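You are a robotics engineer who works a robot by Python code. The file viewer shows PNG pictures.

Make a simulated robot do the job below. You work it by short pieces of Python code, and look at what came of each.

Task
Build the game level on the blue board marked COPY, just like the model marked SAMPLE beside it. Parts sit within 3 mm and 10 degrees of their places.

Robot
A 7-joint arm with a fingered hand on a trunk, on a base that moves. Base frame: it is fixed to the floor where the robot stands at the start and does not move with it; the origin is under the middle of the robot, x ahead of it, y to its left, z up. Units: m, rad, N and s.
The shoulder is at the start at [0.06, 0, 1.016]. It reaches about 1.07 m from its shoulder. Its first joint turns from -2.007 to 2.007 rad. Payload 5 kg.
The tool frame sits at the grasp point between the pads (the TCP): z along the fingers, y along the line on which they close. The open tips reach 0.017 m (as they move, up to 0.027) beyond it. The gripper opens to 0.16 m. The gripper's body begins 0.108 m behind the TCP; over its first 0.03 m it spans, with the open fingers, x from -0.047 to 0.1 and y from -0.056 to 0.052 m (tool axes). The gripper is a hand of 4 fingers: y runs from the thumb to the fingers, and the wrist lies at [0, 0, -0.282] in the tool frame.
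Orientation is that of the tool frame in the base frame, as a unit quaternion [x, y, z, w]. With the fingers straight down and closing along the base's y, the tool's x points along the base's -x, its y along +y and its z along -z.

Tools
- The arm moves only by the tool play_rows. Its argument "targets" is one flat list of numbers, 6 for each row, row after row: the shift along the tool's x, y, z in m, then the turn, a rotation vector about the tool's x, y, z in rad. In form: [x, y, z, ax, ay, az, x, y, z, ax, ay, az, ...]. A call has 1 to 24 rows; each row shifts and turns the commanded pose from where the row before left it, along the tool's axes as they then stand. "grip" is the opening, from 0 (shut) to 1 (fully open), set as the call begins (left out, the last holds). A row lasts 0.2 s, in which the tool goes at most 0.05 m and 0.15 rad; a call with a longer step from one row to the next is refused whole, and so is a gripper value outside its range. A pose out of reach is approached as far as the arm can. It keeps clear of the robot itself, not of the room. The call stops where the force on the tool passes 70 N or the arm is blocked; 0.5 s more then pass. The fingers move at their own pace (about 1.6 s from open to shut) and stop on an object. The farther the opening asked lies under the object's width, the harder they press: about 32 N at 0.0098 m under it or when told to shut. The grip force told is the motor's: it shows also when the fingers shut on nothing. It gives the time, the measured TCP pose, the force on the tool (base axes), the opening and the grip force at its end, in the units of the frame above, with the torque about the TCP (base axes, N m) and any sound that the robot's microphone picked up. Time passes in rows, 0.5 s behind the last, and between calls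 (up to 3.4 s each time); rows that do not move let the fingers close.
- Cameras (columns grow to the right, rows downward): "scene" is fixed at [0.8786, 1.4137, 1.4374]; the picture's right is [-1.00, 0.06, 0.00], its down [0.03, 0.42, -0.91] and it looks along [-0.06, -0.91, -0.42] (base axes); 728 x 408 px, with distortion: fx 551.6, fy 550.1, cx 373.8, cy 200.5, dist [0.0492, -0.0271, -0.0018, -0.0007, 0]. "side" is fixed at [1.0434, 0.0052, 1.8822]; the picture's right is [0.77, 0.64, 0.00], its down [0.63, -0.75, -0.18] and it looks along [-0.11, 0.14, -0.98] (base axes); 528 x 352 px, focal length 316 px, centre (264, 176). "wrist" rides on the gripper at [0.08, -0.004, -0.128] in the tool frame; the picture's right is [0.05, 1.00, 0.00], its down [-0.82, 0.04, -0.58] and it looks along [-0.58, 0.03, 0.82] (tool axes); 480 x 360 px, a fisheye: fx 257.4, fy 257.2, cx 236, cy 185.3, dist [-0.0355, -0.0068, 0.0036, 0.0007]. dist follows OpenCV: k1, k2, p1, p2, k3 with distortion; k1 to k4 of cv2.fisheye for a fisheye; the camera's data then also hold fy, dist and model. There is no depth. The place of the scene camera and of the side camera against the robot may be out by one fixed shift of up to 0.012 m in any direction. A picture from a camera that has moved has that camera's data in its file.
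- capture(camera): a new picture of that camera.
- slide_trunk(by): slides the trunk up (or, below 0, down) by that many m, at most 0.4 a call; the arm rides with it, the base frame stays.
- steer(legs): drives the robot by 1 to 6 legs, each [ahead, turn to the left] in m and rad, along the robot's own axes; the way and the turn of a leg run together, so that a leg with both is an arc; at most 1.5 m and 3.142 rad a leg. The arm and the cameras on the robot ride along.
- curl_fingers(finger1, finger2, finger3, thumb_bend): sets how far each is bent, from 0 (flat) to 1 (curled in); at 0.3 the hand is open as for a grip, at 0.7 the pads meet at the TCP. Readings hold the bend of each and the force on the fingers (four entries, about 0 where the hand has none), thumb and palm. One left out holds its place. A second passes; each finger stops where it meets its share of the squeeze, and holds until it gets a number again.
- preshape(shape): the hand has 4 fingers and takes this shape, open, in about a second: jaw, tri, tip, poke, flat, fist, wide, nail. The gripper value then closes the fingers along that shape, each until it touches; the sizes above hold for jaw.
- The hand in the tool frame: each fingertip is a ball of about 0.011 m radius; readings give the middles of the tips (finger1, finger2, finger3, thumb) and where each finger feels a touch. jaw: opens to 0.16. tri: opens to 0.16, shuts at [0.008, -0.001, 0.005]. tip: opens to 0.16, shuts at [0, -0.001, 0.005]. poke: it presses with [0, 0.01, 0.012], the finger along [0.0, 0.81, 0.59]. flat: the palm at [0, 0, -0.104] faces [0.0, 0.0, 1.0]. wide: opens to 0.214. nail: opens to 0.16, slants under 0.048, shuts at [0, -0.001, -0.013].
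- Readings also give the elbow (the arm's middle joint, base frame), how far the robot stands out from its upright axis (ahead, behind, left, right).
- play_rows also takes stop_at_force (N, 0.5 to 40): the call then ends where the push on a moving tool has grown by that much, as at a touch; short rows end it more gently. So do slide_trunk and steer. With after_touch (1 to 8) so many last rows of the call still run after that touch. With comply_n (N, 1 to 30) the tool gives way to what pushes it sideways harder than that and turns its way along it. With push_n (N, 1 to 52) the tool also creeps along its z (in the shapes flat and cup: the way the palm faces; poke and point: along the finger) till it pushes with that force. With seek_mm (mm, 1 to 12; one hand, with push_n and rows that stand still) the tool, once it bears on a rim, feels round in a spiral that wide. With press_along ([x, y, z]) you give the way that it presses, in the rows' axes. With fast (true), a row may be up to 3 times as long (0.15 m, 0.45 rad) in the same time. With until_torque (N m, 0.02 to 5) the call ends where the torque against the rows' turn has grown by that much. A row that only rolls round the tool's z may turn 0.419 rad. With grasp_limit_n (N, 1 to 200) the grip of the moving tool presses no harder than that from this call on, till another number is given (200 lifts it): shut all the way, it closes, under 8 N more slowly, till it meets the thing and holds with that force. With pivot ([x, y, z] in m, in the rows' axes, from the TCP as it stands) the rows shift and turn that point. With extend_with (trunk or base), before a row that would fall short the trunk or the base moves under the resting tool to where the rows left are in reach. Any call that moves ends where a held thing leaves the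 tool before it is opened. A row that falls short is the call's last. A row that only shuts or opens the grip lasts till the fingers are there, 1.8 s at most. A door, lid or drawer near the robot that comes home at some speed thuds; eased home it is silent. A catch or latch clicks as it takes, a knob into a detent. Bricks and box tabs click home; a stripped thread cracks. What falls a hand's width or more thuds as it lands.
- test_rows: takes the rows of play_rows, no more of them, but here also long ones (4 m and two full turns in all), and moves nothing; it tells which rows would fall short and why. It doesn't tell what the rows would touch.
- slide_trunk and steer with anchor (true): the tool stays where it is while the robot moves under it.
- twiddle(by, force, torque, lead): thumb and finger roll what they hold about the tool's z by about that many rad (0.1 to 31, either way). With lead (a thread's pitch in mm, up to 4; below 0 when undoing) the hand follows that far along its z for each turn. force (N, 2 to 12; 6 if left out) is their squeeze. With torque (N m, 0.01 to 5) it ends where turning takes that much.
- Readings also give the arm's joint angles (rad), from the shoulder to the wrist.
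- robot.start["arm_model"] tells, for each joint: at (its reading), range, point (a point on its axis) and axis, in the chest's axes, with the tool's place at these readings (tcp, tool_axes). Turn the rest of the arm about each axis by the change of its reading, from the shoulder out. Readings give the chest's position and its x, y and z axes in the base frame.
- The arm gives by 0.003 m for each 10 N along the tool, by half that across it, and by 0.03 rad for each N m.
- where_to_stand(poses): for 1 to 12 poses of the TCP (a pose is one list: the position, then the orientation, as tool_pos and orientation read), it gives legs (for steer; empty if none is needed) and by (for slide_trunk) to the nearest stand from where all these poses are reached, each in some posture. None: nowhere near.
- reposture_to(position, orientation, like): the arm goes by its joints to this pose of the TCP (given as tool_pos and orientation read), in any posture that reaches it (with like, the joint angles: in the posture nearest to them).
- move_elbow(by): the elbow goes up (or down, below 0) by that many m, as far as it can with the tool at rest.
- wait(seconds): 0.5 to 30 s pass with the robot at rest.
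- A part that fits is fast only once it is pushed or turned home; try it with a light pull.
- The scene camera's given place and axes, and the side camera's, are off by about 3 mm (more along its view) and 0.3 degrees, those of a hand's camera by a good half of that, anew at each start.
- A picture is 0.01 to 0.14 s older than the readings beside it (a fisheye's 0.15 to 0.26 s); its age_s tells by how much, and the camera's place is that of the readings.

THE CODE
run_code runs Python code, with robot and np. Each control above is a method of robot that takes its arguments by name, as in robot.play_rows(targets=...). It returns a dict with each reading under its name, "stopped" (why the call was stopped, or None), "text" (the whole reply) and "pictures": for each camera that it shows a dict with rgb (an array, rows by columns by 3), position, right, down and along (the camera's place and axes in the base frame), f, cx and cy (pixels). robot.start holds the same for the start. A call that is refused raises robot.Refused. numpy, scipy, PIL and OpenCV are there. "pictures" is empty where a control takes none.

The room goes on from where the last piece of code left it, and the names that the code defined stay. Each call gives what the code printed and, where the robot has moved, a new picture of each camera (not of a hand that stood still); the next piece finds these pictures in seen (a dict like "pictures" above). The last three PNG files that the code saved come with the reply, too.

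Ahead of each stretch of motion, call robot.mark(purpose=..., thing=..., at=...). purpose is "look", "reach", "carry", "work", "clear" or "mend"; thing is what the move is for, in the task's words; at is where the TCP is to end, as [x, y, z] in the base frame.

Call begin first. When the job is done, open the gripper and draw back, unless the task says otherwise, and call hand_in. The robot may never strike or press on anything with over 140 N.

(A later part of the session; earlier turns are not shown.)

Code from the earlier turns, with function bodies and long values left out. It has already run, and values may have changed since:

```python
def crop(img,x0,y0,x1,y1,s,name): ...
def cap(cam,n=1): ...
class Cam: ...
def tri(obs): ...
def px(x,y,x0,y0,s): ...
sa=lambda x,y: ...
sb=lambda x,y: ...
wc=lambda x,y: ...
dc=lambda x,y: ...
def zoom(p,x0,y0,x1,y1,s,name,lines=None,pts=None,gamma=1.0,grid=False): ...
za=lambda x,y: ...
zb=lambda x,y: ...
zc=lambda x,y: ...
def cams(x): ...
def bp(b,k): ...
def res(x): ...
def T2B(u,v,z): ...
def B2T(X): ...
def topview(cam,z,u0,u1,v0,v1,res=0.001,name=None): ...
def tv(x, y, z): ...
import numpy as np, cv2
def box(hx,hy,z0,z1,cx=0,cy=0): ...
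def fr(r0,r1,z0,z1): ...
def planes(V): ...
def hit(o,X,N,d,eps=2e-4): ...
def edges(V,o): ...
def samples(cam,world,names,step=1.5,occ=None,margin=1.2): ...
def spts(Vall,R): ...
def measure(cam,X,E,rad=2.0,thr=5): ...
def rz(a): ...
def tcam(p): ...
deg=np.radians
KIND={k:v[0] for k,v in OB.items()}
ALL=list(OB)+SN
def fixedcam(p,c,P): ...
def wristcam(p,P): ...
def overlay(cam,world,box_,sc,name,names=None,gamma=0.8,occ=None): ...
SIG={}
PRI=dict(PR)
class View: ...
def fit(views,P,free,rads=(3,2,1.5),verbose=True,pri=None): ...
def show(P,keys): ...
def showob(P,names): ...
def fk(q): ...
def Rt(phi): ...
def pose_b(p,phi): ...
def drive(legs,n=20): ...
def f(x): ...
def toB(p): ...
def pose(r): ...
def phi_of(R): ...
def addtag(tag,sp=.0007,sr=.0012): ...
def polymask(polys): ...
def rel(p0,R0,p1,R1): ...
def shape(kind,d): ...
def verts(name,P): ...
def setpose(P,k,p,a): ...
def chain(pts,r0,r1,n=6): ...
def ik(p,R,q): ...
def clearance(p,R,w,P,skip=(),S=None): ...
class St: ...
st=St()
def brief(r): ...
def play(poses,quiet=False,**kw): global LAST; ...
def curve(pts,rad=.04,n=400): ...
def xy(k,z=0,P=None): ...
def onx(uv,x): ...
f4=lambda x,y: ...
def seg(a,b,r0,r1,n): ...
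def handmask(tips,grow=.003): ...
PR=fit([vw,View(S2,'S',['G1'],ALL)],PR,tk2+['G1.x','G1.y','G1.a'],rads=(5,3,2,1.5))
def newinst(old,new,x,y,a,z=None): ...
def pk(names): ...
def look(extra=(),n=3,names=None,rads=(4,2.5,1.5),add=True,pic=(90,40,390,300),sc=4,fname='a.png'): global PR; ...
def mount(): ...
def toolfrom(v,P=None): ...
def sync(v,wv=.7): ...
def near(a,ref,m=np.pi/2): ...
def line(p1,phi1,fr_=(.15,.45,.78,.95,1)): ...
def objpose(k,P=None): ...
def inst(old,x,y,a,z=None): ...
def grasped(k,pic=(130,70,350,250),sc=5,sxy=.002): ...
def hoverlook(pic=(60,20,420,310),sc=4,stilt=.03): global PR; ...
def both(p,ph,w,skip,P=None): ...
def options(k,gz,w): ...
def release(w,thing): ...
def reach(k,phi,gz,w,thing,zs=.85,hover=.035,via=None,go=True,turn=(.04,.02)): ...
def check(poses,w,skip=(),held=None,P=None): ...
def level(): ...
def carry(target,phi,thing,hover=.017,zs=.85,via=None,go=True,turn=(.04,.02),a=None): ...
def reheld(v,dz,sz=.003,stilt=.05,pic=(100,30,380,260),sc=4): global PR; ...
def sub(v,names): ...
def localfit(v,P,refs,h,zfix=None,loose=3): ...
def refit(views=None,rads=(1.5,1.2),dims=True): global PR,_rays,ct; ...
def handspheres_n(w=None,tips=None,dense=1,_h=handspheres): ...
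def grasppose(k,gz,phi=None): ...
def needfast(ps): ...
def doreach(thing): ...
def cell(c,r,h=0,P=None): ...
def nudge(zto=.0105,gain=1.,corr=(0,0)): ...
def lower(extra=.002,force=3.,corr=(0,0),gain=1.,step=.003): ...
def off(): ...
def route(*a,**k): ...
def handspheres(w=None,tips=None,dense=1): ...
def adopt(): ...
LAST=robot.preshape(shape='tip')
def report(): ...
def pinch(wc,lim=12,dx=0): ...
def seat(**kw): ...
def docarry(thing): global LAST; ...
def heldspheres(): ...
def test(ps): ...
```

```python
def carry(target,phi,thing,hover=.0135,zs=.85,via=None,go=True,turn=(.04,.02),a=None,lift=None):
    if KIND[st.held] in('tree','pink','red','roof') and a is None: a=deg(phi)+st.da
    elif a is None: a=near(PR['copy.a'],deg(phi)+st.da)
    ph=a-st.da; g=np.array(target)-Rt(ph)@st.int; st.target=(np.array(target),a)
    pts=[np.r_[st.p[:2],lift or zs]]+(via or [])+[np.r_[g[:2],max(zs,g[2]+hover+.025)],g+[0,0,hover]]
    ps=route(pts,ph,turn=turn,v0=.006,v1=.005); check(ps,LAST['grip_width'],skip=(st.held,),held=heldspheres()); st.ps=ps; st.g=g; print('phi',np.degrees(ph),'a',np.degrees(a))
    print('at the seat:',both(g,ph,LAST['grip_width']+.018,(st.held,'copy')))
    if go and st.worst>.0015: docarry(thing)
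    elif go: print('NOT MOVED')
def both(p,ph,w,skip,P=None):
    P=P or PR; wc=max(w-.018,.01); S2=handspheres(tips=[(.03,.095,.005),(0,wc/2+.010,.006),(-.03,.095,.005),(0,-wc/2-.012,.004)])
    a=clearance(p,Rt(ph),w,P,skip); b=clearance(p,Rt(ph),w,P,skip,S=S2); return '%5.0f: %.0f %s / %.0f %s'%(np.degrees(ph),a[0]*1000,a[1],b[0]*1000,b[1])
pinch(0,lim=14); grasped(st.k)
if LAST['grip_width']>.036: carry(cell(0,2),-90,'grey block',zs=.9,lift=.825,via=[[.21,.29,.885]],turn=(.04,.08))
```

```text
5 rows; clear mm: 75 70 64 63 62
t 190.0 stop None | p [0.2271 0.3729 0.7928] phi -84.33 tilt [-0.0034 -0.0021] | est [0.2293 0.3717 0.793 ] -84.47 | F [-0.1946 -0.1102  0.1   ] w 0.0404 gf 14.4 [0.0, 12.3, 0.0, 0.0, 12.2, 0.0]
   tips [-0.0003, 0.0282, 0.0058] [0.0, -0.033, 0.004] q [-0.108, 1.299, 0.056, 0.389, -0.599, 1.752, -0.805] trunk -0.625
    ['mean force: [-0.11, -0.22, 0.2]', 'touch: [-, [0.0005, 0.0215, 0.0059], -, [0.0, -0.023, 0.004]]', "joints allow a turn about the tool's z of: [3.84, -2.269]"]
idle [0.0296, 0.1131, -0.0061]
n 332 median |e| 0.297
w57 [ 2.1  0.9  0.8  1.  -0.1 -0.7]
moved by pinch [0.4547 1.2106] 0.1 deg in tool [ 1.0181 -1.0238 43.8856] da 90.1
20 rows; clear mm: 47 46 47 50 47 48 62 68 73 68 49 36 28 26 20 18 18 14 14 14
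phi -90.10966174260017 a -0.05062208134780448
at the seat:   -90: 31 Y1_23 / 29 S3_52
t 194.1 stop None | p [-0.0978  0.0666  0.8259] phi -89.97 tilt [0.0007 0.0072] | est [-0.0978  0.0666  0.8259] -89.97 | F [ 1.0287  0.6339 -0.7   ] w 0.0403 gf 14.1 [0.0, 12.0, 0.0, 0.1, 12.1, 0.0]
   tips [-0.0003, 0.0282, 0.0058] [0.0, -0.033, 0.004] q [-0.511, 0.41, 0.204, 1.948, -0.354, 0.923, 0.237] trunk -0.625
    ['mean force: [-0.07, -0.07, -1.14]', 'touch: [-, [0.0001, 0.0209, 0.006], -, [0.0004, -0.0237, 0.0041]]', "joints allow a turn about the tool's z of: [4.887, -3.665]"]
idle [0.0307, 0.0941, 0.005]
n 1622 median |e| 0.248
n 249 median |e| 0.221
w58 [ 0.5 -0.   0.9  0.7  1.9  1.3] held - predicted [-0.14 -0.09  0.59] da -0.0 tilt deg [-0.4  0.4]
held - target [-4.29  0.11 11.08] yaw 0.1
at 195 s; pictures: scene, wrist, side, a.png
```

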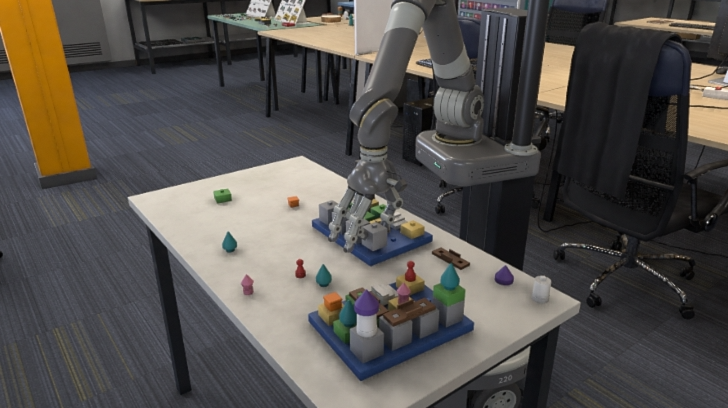

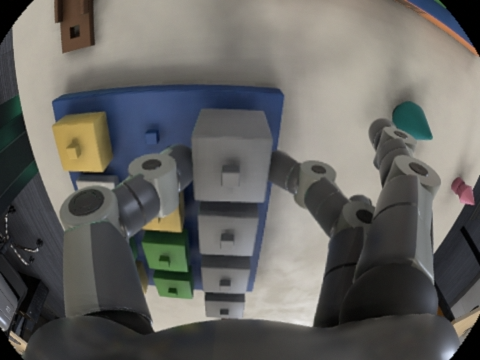

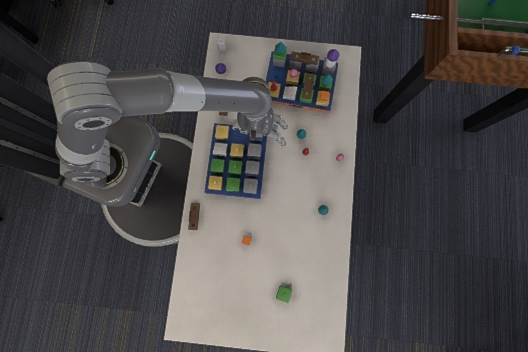

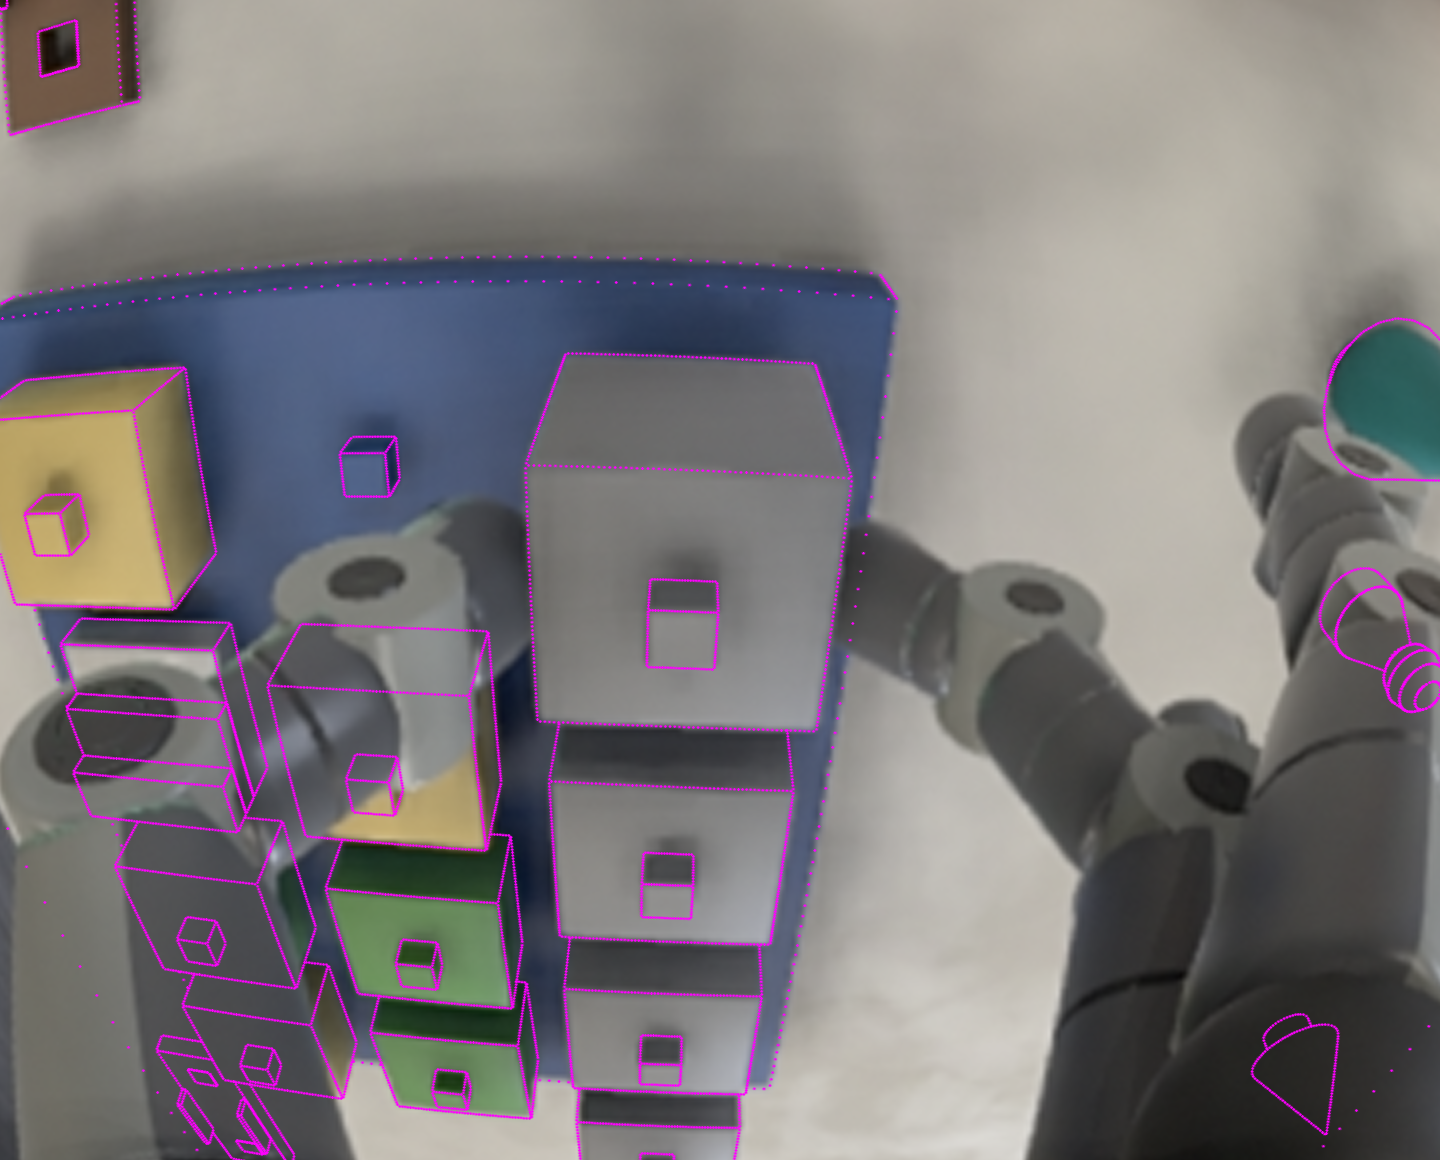

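```python
def nudge(zto=.0105,gain=1.,corr=(0,0)):
    p,R=objpose(st.held); t,a=st.target; d=(t-p)*gain; d[:2]+=corr; d[2]=t[2]+zto-p[2]
    da=0 if KIND[st.held] in('tree','pink','red','roof') or abs(a-PR[st.held+'.a'])<deg(.8 if KIND[st.held]!='bridge' else .25) else a-PR[st.held+'.a']
    p0=p.copy(); play([(st.p+d*[.6,.6,.4],st.phi+da*.6)]+[(st.p+d,st.phi+da)]*4,quiet=True)
    st.v=hoverlook(); print('asked',(d*1000).round(2),'got',((objpose(st.held)[0]-p0)*1000).round(2),'F',LAST['contact_force'])
def seat(**kw):
    if np.abs(off()[:2]).max()>.0011: nudge(.0102)
    if np.abs(off()[:2]).max()<.0012: lower(gain=.9,**kw)
    else: print('NOT LOWERED')
seat()
```

```text
n 1646 median |e| 0.256
n 249 median |e| 0.22
w59 [ 1.8 -1.6 -1.1 -0.6  3.4 -1.1] held - predicted [-0.05 -0.01  0.47] da 0.0 tilt deg [-0.3  0.4]
held - target [ 0.42  0.89 10.37] yaw 0.1
asked [ 4.29 -0.11 -0.88] got [ 4.71  0.78 -0.72] F [0.6, 0.6, 0.2]
t 198.0 stop stopped in row 7: the force on the tool changed by as much as was asked; the commanded pose now lies on the row's line, as far along as the tool got | p [-0.0939  0.0661  0.8151] phi -89.97 tilt [0.0071 0.0038] | est [-0.0939  0.0661  0.8151] -89.97 | F [0.6109 0.1917 1.8   ] w 0.0404 gf 13.7 [0.1, 12.5, 0.1, 0.0, 12.6, 0.0]
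   tips [-0.0003, 0.0282, 0.0058] [0.0, -0.033, 0.004] q [-0.506, 0.424, 0.201, 1.963, -0.349, 0.887, 0.244] trunk -0.625
    ['touch: [-, [0.0003, 0.0212, 0.0062], -, [0.0, -0.0228, 0.0036]]', "joints allow a turn about the tool's z of: [4.712, -3.665]", "stopped in row 7: the force on the tool changed by as much as was asked; the commanded pose now lies on the row's line, as far along as the tool got"]
n 1640 median |e| 0.252
n 254 median |e| 0.196
w60 [ 1.3 -0.6 -2.  -1.2  2.2  0.2] held - predicted [0.09 0.1  0.58] da -0.0 tilt deg [-0.3  0.2]
held - target [ 0.65 -0.5  -0.44] yaw 0.1
at 198 s; pictures: scene, wrist, side, a.png
```

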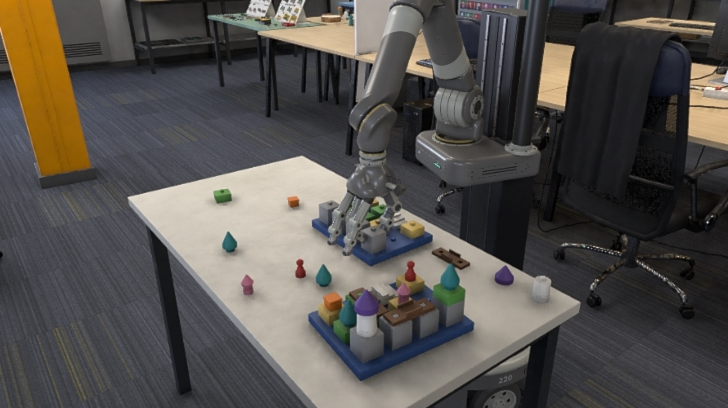

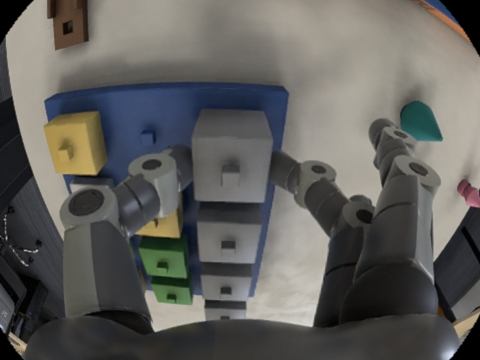

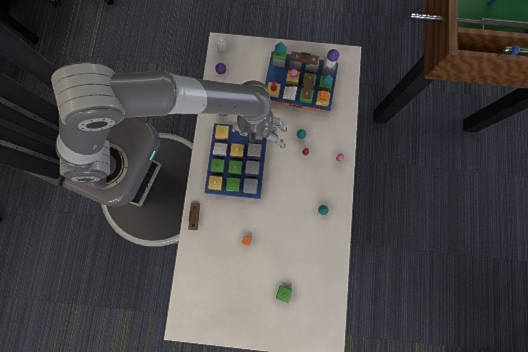

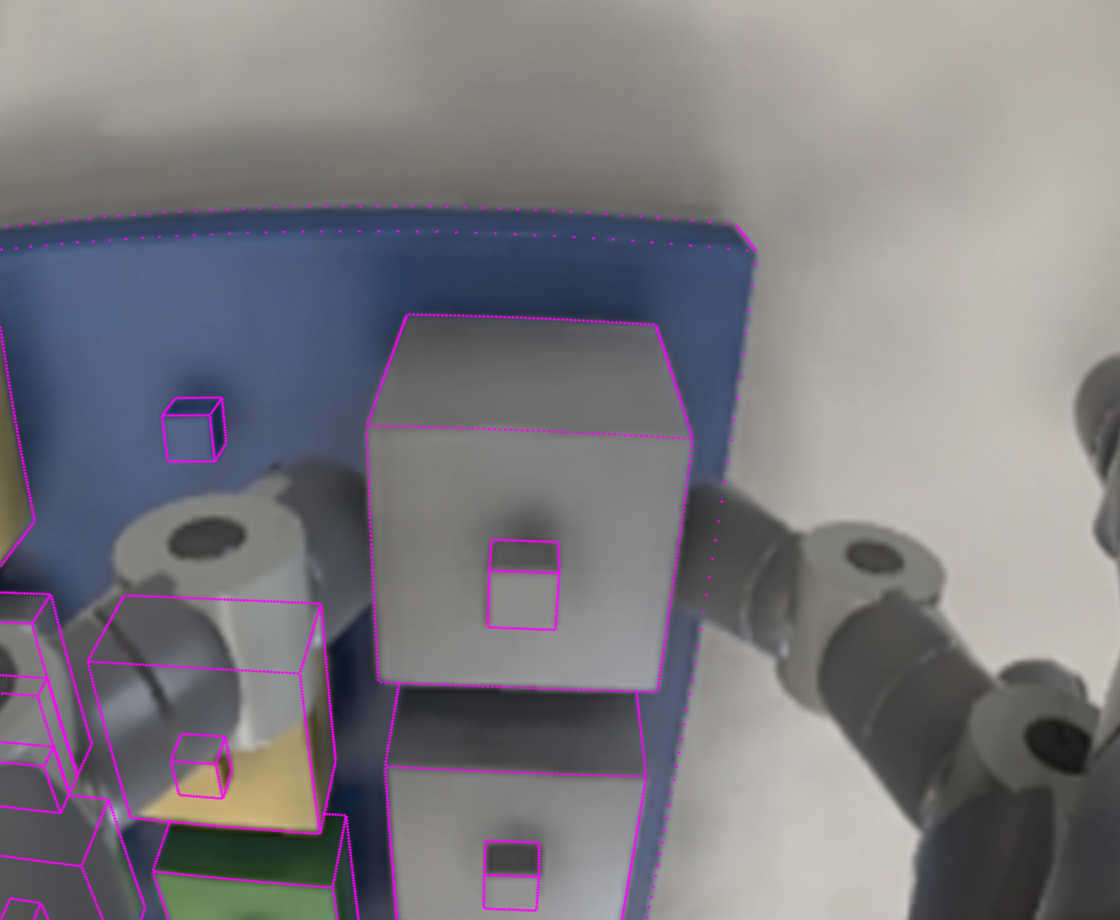

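```python
import inspect
S=cap('scene',4); D=cap('side',4); Wn=cap('wrist',2)
zoom(S,200,100,560,330,3,'a.png'); zoom(D,100,30,430,300,3,'b.png'); zoom(Wn,0,0,480,360,2,'c.png')
print(st.p,np.degrees(st.phi),LAST['fingertips'],LAST['grip_width'])
```

```text
[-0.0934  0.0655  0.8146] -89.95832559669621 [[0.0307, 0.0941, 0.005], [-0.0003, 0.0282, 0.0058], [-0.0294, 0.095, 0.0046], [0.0, -0.033, 0.004]] 0.0404
at 198 s; pictures: a.png, b.png, c.png
```

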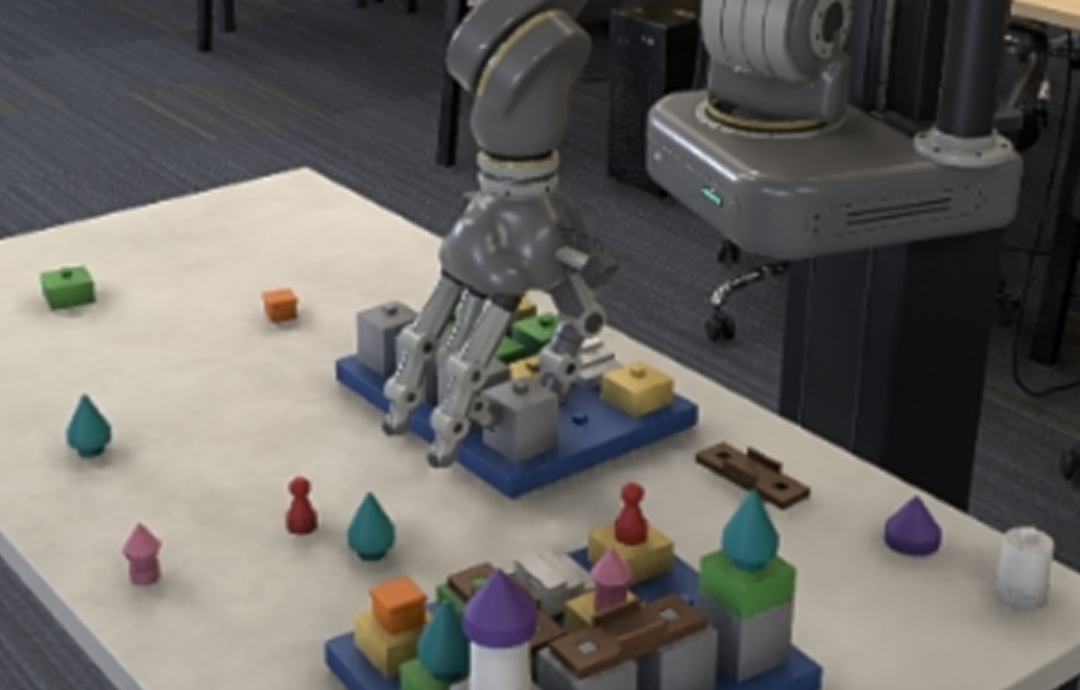

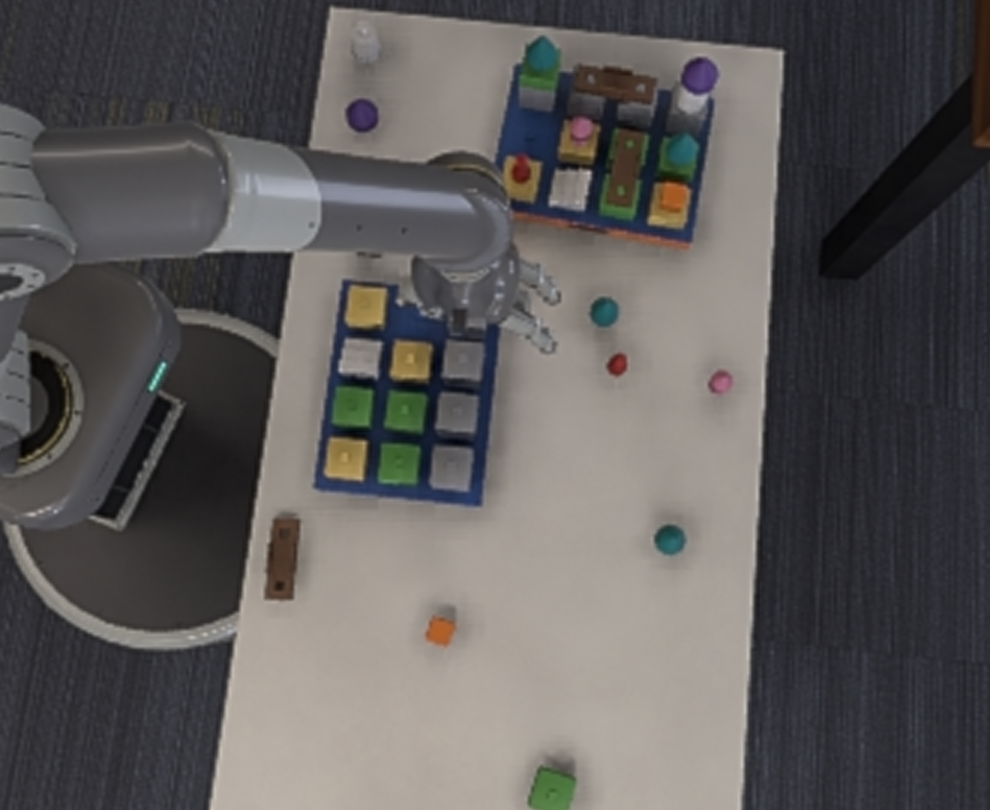

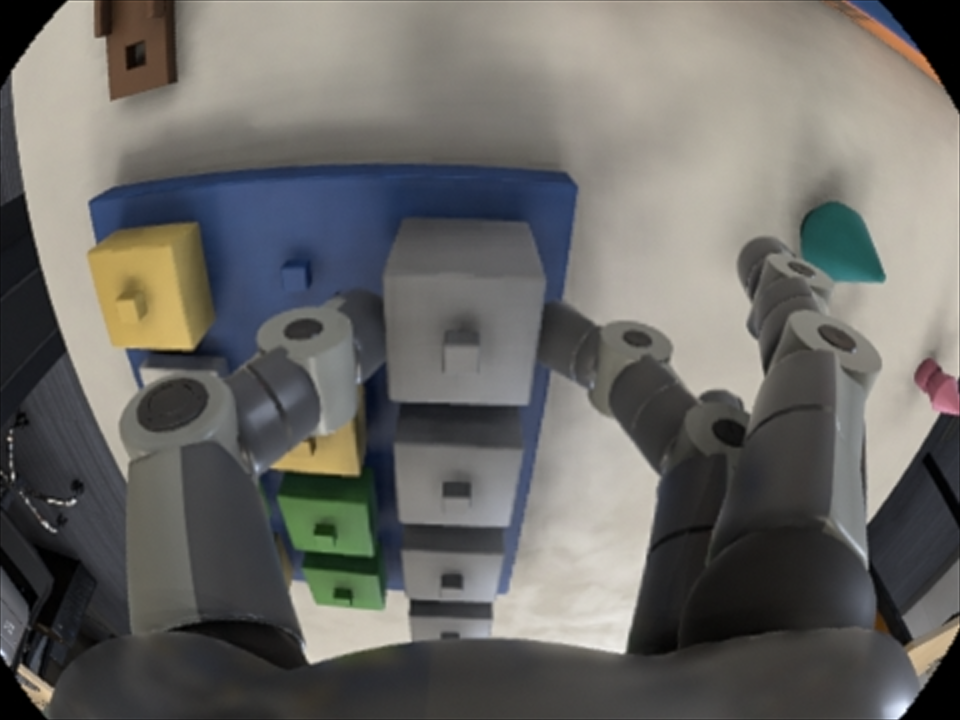

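```python
release(.058,'grey block'); st.off=np.zeros(2)
options('G4',.0185,.062)
reach('G4',-103,.0185,.062,'green block',zs=.875,hover=.04,go=False); test(st.ps)
```

```text
t 199.5 stop None | p [-0.094   0.0662  0.8148] phi -89.97 tilt [0.0044 0.0046] | est [-0.0934  0.0655  0.8146] -89.96 | F [-0.5294 -0.6081  0.5   ] w 0.0572 gf 0.1 [0.0, 0.0, 0.0, 0.0, 0.0, 0.0]
   tips [-0.0002, 0.0392, 0.0063] [-0.0002, -0.0415, 0.0038] q [-0.506, 0.426, 0.201, 1.963, -0.349, 0.887, 0.244] trunk -0.625
    ['mean force: [-0.1, 0.16, 0.43]', "joints allow a turn about the tool's z of: [4.712, -3.665]"]
idle [0.0306, 0.1239, -0.0139]
G4  -192: 159 chest / 160 chest
G4  -102: 141 chest / 143 chest
G4   -12: 123 chest / 123 chest
G4    78: 83 chest / 97 chest
22 rows; clear mm: 9:S4_57 10:S4_57 22 35 35 30 29 29 31 47 77 89 90 98 89 80 69 50 36 29 29 29
phi -102.42457324454212
every row is in reach
fingertips at the last pose, as now bent (base frame): [[1.332, -0.044, 0.828], [1.264, -0.103, 0.808], [1.353, -0.1, 0.828], [1.189, -0.132, 0.81]]
at 199 s; pictures: scene, wrist, side
```

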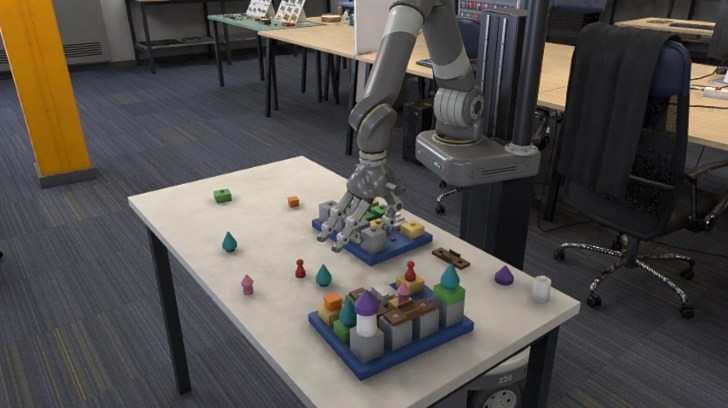

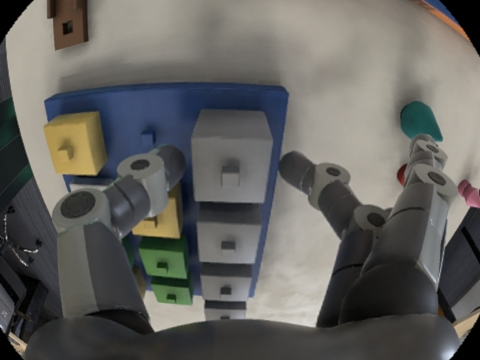

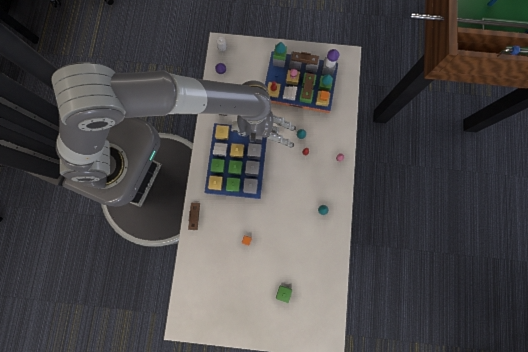

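```python
doreach('green block')
```

```text
t 204.0 stop None | p [0.4412 0.214  0.8159] phi -102.41 tilt [ 0.0033 -0.003 ] | est [0.4413 0.2154 0.8142] -102.42 | F [-0.1374  0.3334  0.8   ] w 0.0623 gf 0.0 [0.0, 0.1, 0.1, 0.1, 0.1, 0.0]
   tips [-0.0002, 0.0405, 0.0057] [0.0009, -0.0433, 0.0041] q [0.22, 0.897, -0.019, 1.107, -0.358, 1.339, -0.696] trunk -0.625
    ['mean force: [0.35, 0.21, -0.11]', "joints allow a turn about the tool's z of: [4.887, -2.618]"]
n 317 median |e| 0.388
w61 [ 0.8 -0.6  1.6 -0.5 -1.5  0.5]
shift [-1.3387 -0.4887] -0.2
at 204 s; pictures: scene, wrist, side, a.png
```

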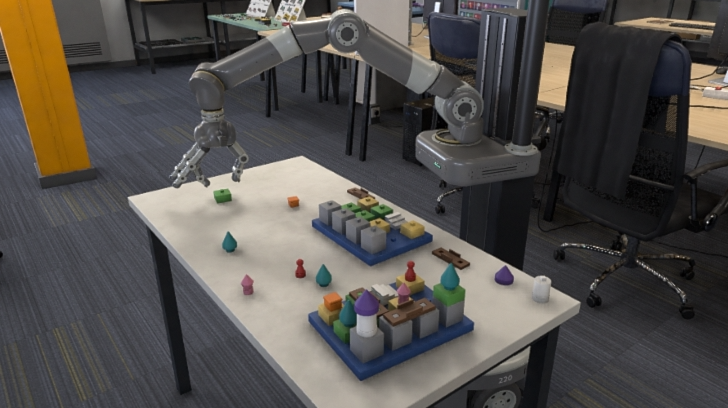

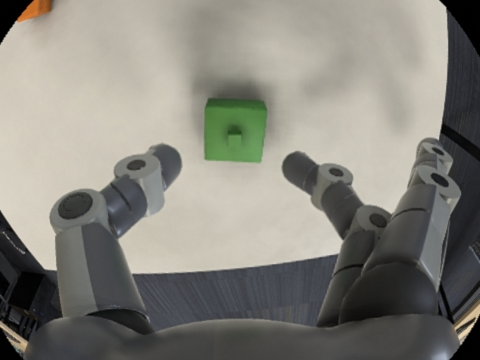

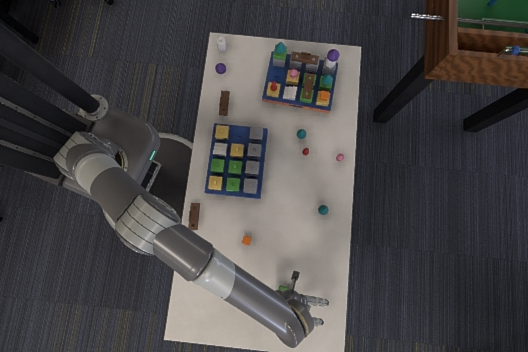

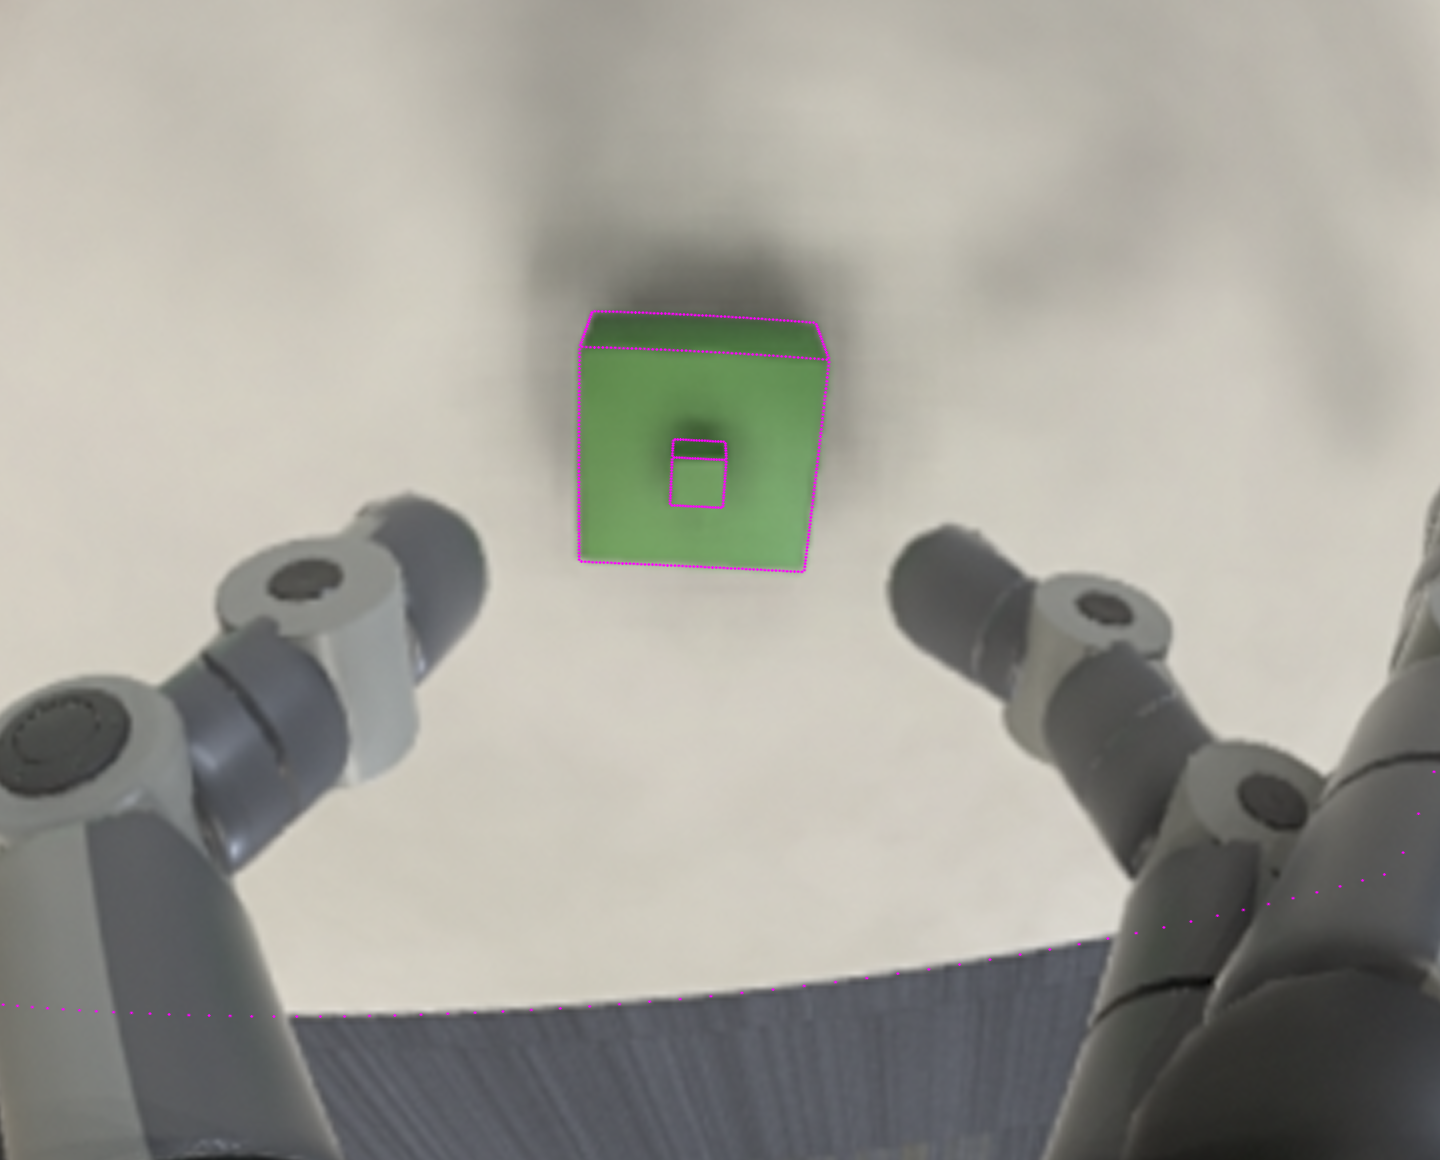

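```python
pinch(0,lim=13); grasped(st.k); report()
print(PR['h1'],PR['h2'])
```

```text
5 rows; clear mm: 152 148 143 141 140
t 207.0 stop None | p [0.442  0.2166 0.7737] phi -102.89 tilt [ 0.0033 -0.003 ] | est [0.4401 0.2158 0.7735] -102.65 | F [-0.0844 -0.3048  0.    ] w 0.0396 gf 12.6 [0.0, 11.4, 0.1, 0.0, 11.3, 0.0]
   tips [0.0002, 0.0281, 0.0061] [-0.0004, -0.0339, 0.0045] q [0.22, 0.955, -0.016, 1.112, -0.333, 1.26, -0.658] trunk -0.625
    ['mean force: [0.0, 0.18, 0.1]', 'touch: [-, [-0.0005, 0.0198, 0.0067], -, [0.0002, -0.024, 0.0041]]', "joints allow a turn about the tool's z of: [4.887, -2.618]"]
idle [0.0306, 0.1137, -0.0065]
n 255 median |e| 0.251
w62 [ 0.1  0.4  0.2  0.7 -0.7  0.2]
moved by pinch [1.598  0.1285] -0.1 deg in tool [ 1.7459 -1.7726 23.2081] da 89.9
G1b_4 [-1.3  1.3  1.7] 0.4 | Y2_14 [-0.3 -0.2  1.2] -0.0 | stairs_19 [-0.8  0.3  1.2] 0.1 | Y1_23 [-1.1 -0.2  1.2] -0.3 | Y3_28 [-0.5  0.3  0.7] -0.4 | G2_33 [-0.9  0.5  0.6] -0.3 | G3_39 [0.  0.  0.7] 0.0 | S1_44 [0. 0. 0.] 0.0 | S2_48 [0. 0. 0.] 0.0 | S3_52 [0. 0. 0.] 0.0 | S4_57 [0. 0. 0.] 0.0 | 
0.023105068566319848 0.04761899654842062
at 207 s; pictures: scene, wrist, side, a.png
```

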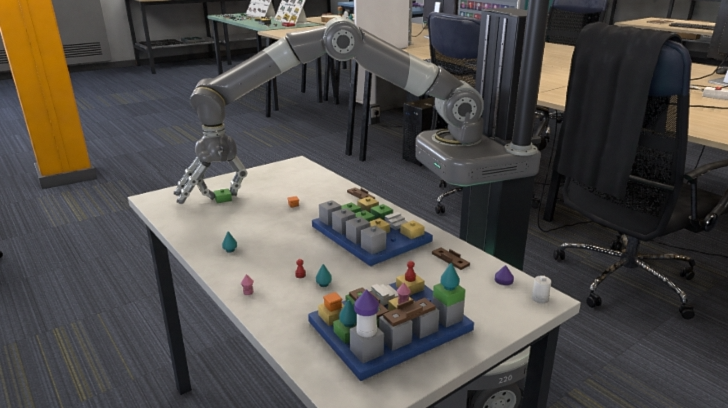

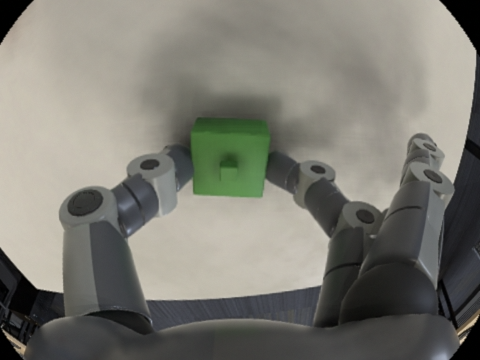

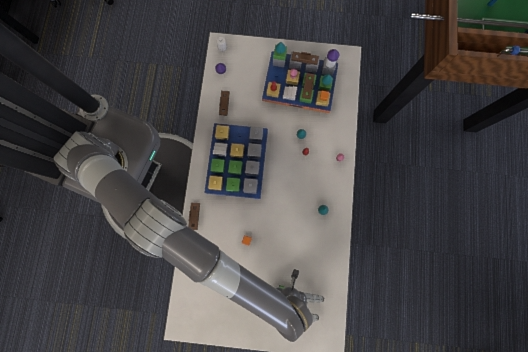

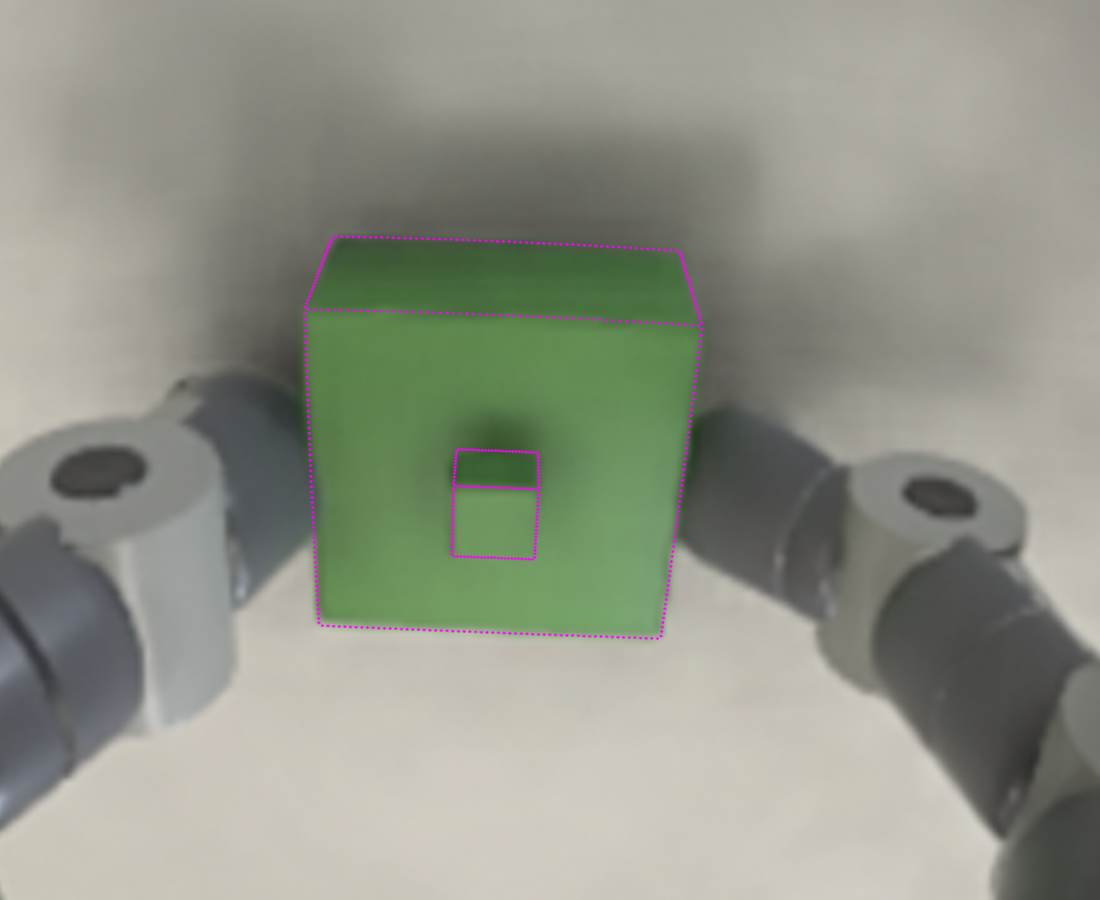

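```python
last_held=[k for k in KIND if k.startswith('S4_')]; print(last_held, objpose('S4_56')[0]-objpose('S4_57')[0])
for e in('.x','.y','.a'): PR['S4_57'+e]=PRI['S4_57'+e]=PR['S4_56'+e]
SIG['S4_57.x']=SIG['S4_57.y']=.0006
def topof(k,h=None):
    p,R=objpose(k); H={'low':.0238,'tall':.0478,'tower':.0475}[KIND[k]]; return p+[0,0,H if h is None else h]
print(topof('S4_57'),cell(0,2,.048))
carry(topof('S4_57'),-90,'green block',zs=.885,go=False); test(st.ps)
```

```text
['S4_53', 'S4_54', 'S4_55', 'S4_56', 'S4_57'] [ 0.0006 -0.0005 -0.0004]
[-0.0942  0.0641  0.819 ] [-0.0948  0.0646  0.8192]
22 rows; clear mm: 145 150 158 169 162 135 116 105 101 90 59 46 39 37 35 35 34 26 13 6:S4_57 6:S4_57 6:S4_57
phi -89.96556792746429 a -0.05062208134780448
at the seat:   -90: 15 S4_57 / 9 S4_57
every row is in reach
fingertips at the last pose, as now bent (base frame): [[0.886, 0.335, 0.859], [0.831, 0.262, 0.847], [0.919, 0.285, 0.86], [0.779, 0.228, 0.849]]
at 207 s; pictures: scene, wrist, side
```

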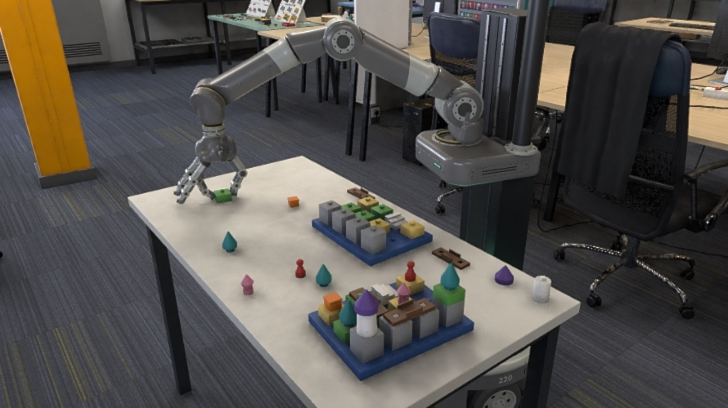

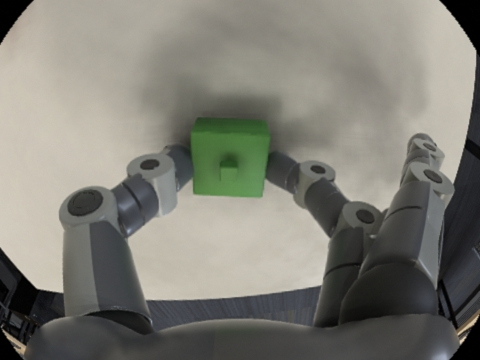

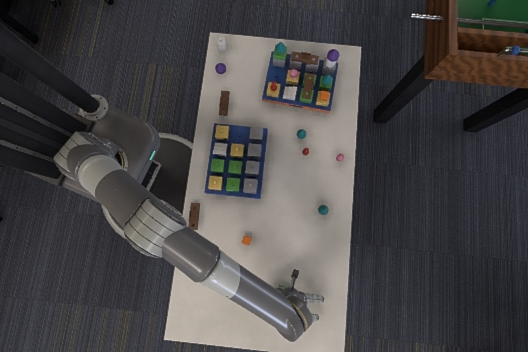

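```python
docarry('green block')
def support(ks,v=None,sg=.0007):
    """refit the supporting blocks in the present hand view, relative to the view"""
    global PR
    v=v or st.v; v2=View(v.p,'W',ks,ALL,mask=v.mask,tag=v.tag); old={k:objpose(k)[0] for k in ks}
    for k in ks: SIG[k+'.x']=SIG[k+'.y']=sg
    PR=fit([v2],PR,pk(ks),rads=(2,1.5))
    for k in ks: print(k,'moved',((objpose(k)[0]-old[k])*1000).round(2),'yaw %.1f'%np.degrees(near(PR[k+'.a'],PR['copy.a'])-PR['copy.a']),'sd',[round(fit.sd[k+e]*1000,2) for e in('.x','.y')])
support(['S4_57']); st.target=(topof('S4_57'),st.target[1]); print(off()*1000)
```

```text
t 211.9 stop None | p [-0.0938  0.0696  0.8547] phi -90.22 tilt [0. 0.] | est [-0.0938  0.0696  0.8547] -90.22 | F [ 0.8613  0.3849 -1.2   ] w 0.0388 gf 13.0 [0.0, 11.5, 0.0, 0.0, 11.3, 0.0]
   tips [0.0002, 0.0281, 0.0061] [0.0002, -0.0331, 0.0044] q [-0.508, 0.368, 0.199, 1.92, -0.363, 1.007, 0.194] trunk -0.625
    ['mean force: [-0.26, 0.07, -0.38]', 'touch: [-, [0.0004, 0.0205, 0.0055], -, [0.0005, -0.0241, 0.0045]]', "joints allow a turn about the tool's z of: [4.887, -3.665]"]
idle [0.0301, 0.095, 0.0046]
n 1688 median |e| 0.228
n 227 median |e| 0.231
w63 [-0.  -1.  -0.4  0.3  0.4  0.1] held - predicted [-0.3   0.18  0.19] da -0.1 tilt deg [-1.2  0.1]
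held - target [-1.85  2.93 13.17] yaw -0.2
n 106 median |e| 0.191
S4_57 moved [-0.27  0.16  0.  ] yaw 0.4 sd [np.float64(0.07), np.float64(0.14)]
[-1.5855  2.7646 13.1695]
at 212 s; pictures: scene, wrist, side, a.png
```

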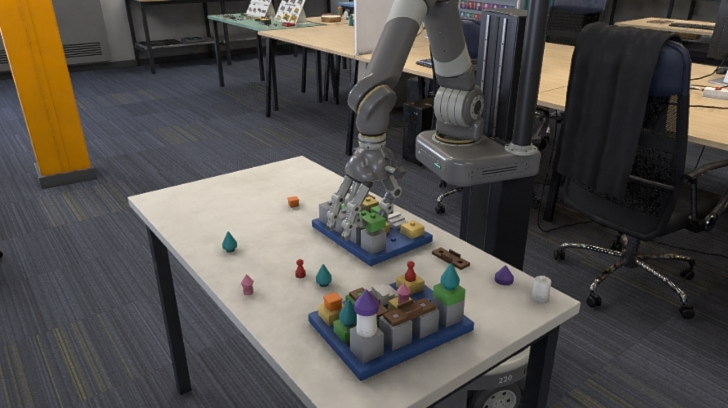

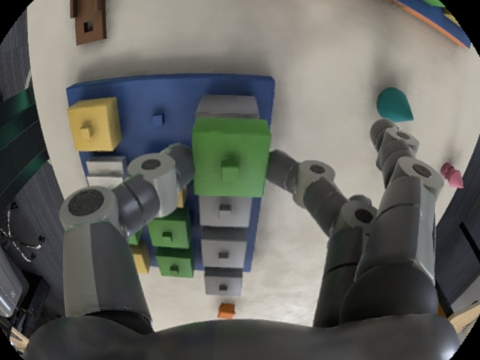

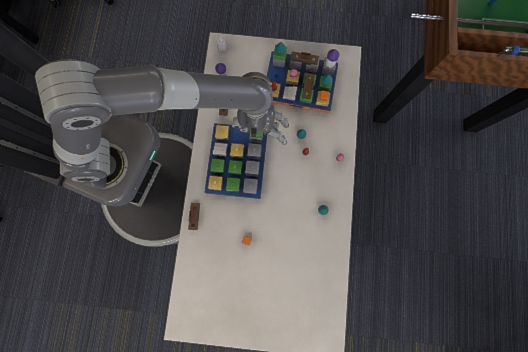

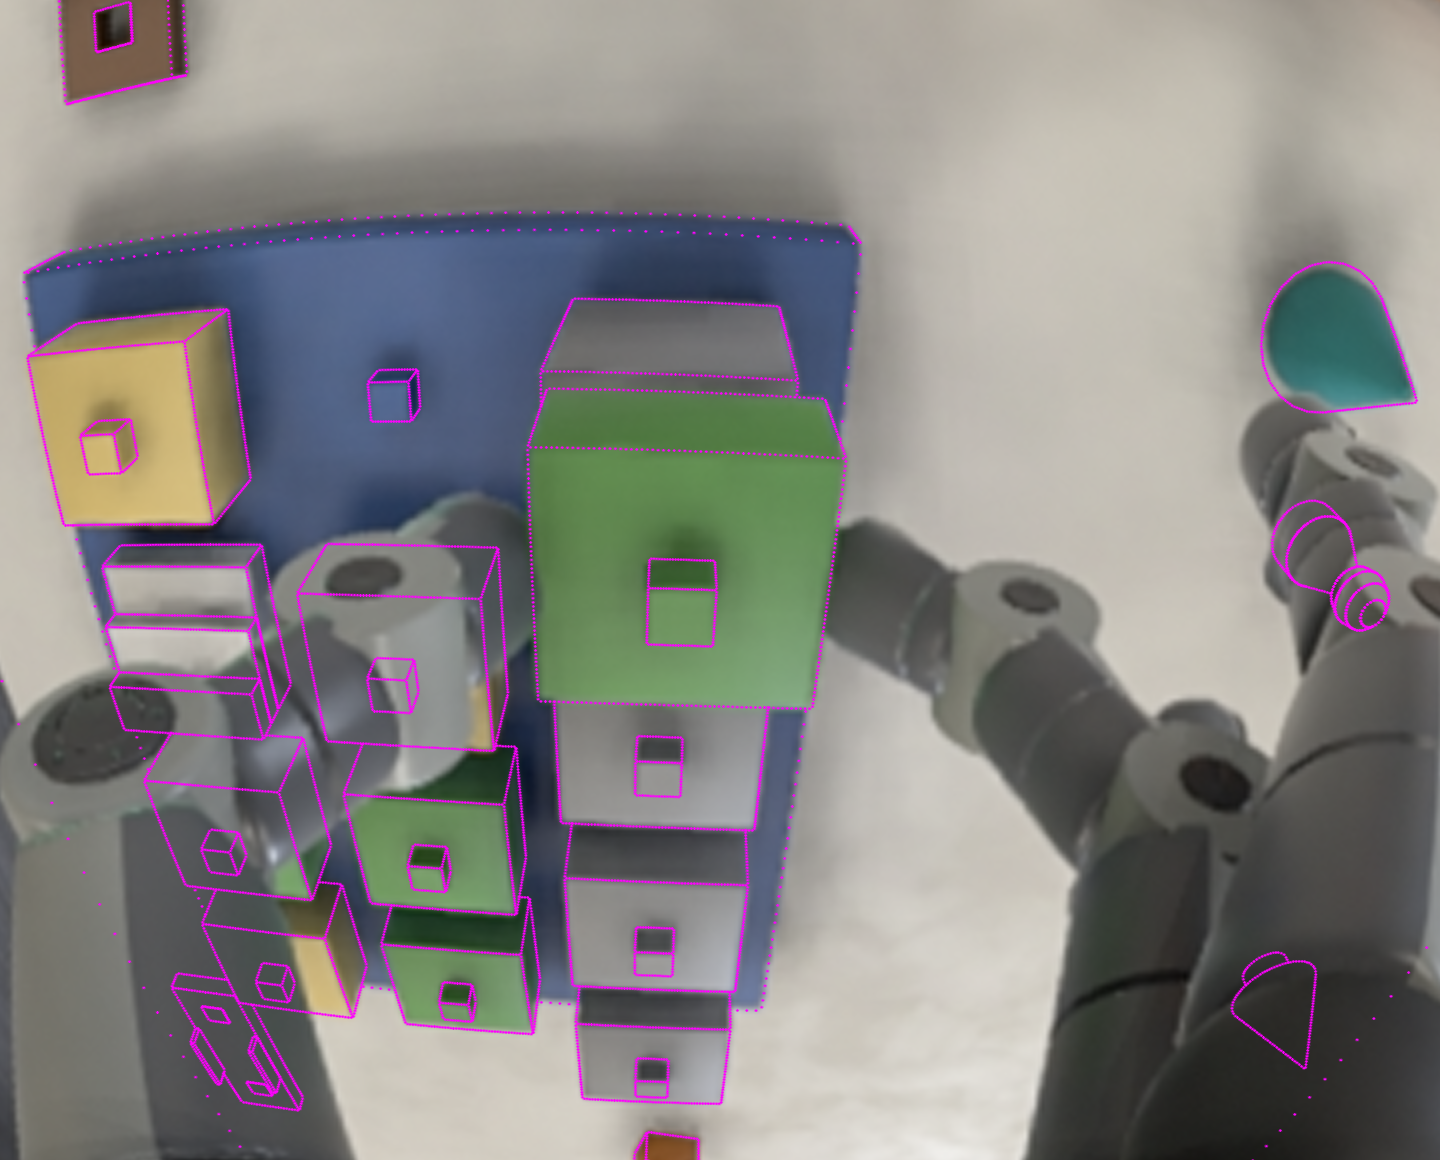

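```python
seat()
```

```text
n 1690 median |e| 0.223
n 228 median |e| 0.215
w64 [-0.1  0.8 -0.2 -1.   1.1 -0.3] held - predicted [-0.11  0.11 -0.18] da -0.3 tilt deg [-1.   0.2]
held - target [ 0.71 -0.63  9.24] yaw -0.4
asked [ 1.59 -2.76 -2.97] got [ 2.3  -3.39 -3.93] F [0.3, 0.6, 0.3]
t 215.4 stop stopped in row 6: the force on the tool changed by as much as was asked; the commanded pose now lies on the row's line, as far along as the tool got | p [-0.0926  0.0668  0.8441] phi -90.22 tilt [ 0.0027 -0.0008] | est [-0.0926  0.0668  0.8441] -90.22 | F [-0.362  -0.3591  2.2   ] w 0.0392 gf 13.0 [0.0, 12.0, 0.0, 0.0, 12.0, 0.0]
   tips [0.0002, 0.0281, 0.0061] [-0.0001, -0.0342, 0.0044] q [-0.51, 0.38, 0.197, 1.941, -0.36, 0.967, 0.213] trunk -0.625
    ['touch: [-, [0.0004, 0.0204, 0.0049], -, [0.0001, -0.0243, 0.0047]]', "joints allow a turn about the tool's z of: [4.887, -3.665]", "stopped in row 6: the force on the tool changed by as much as was asked; the commanded pose now lies on the row's line, as far along as the tool got"]
n 1715 median |e| 0.238
n 229 median |e| 0.243
w65 [ 0.6 -1.1  0.3 -0.7  0.3  1.5] held - predicted [-0.13  0.07 -0.12] da -0.4 tilt deg [-0.8  0.8]
held - target [-0.19  0.07  0.08] yaw -0.5
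at 215 s; pictures: scene, wrist, side, a.png
```

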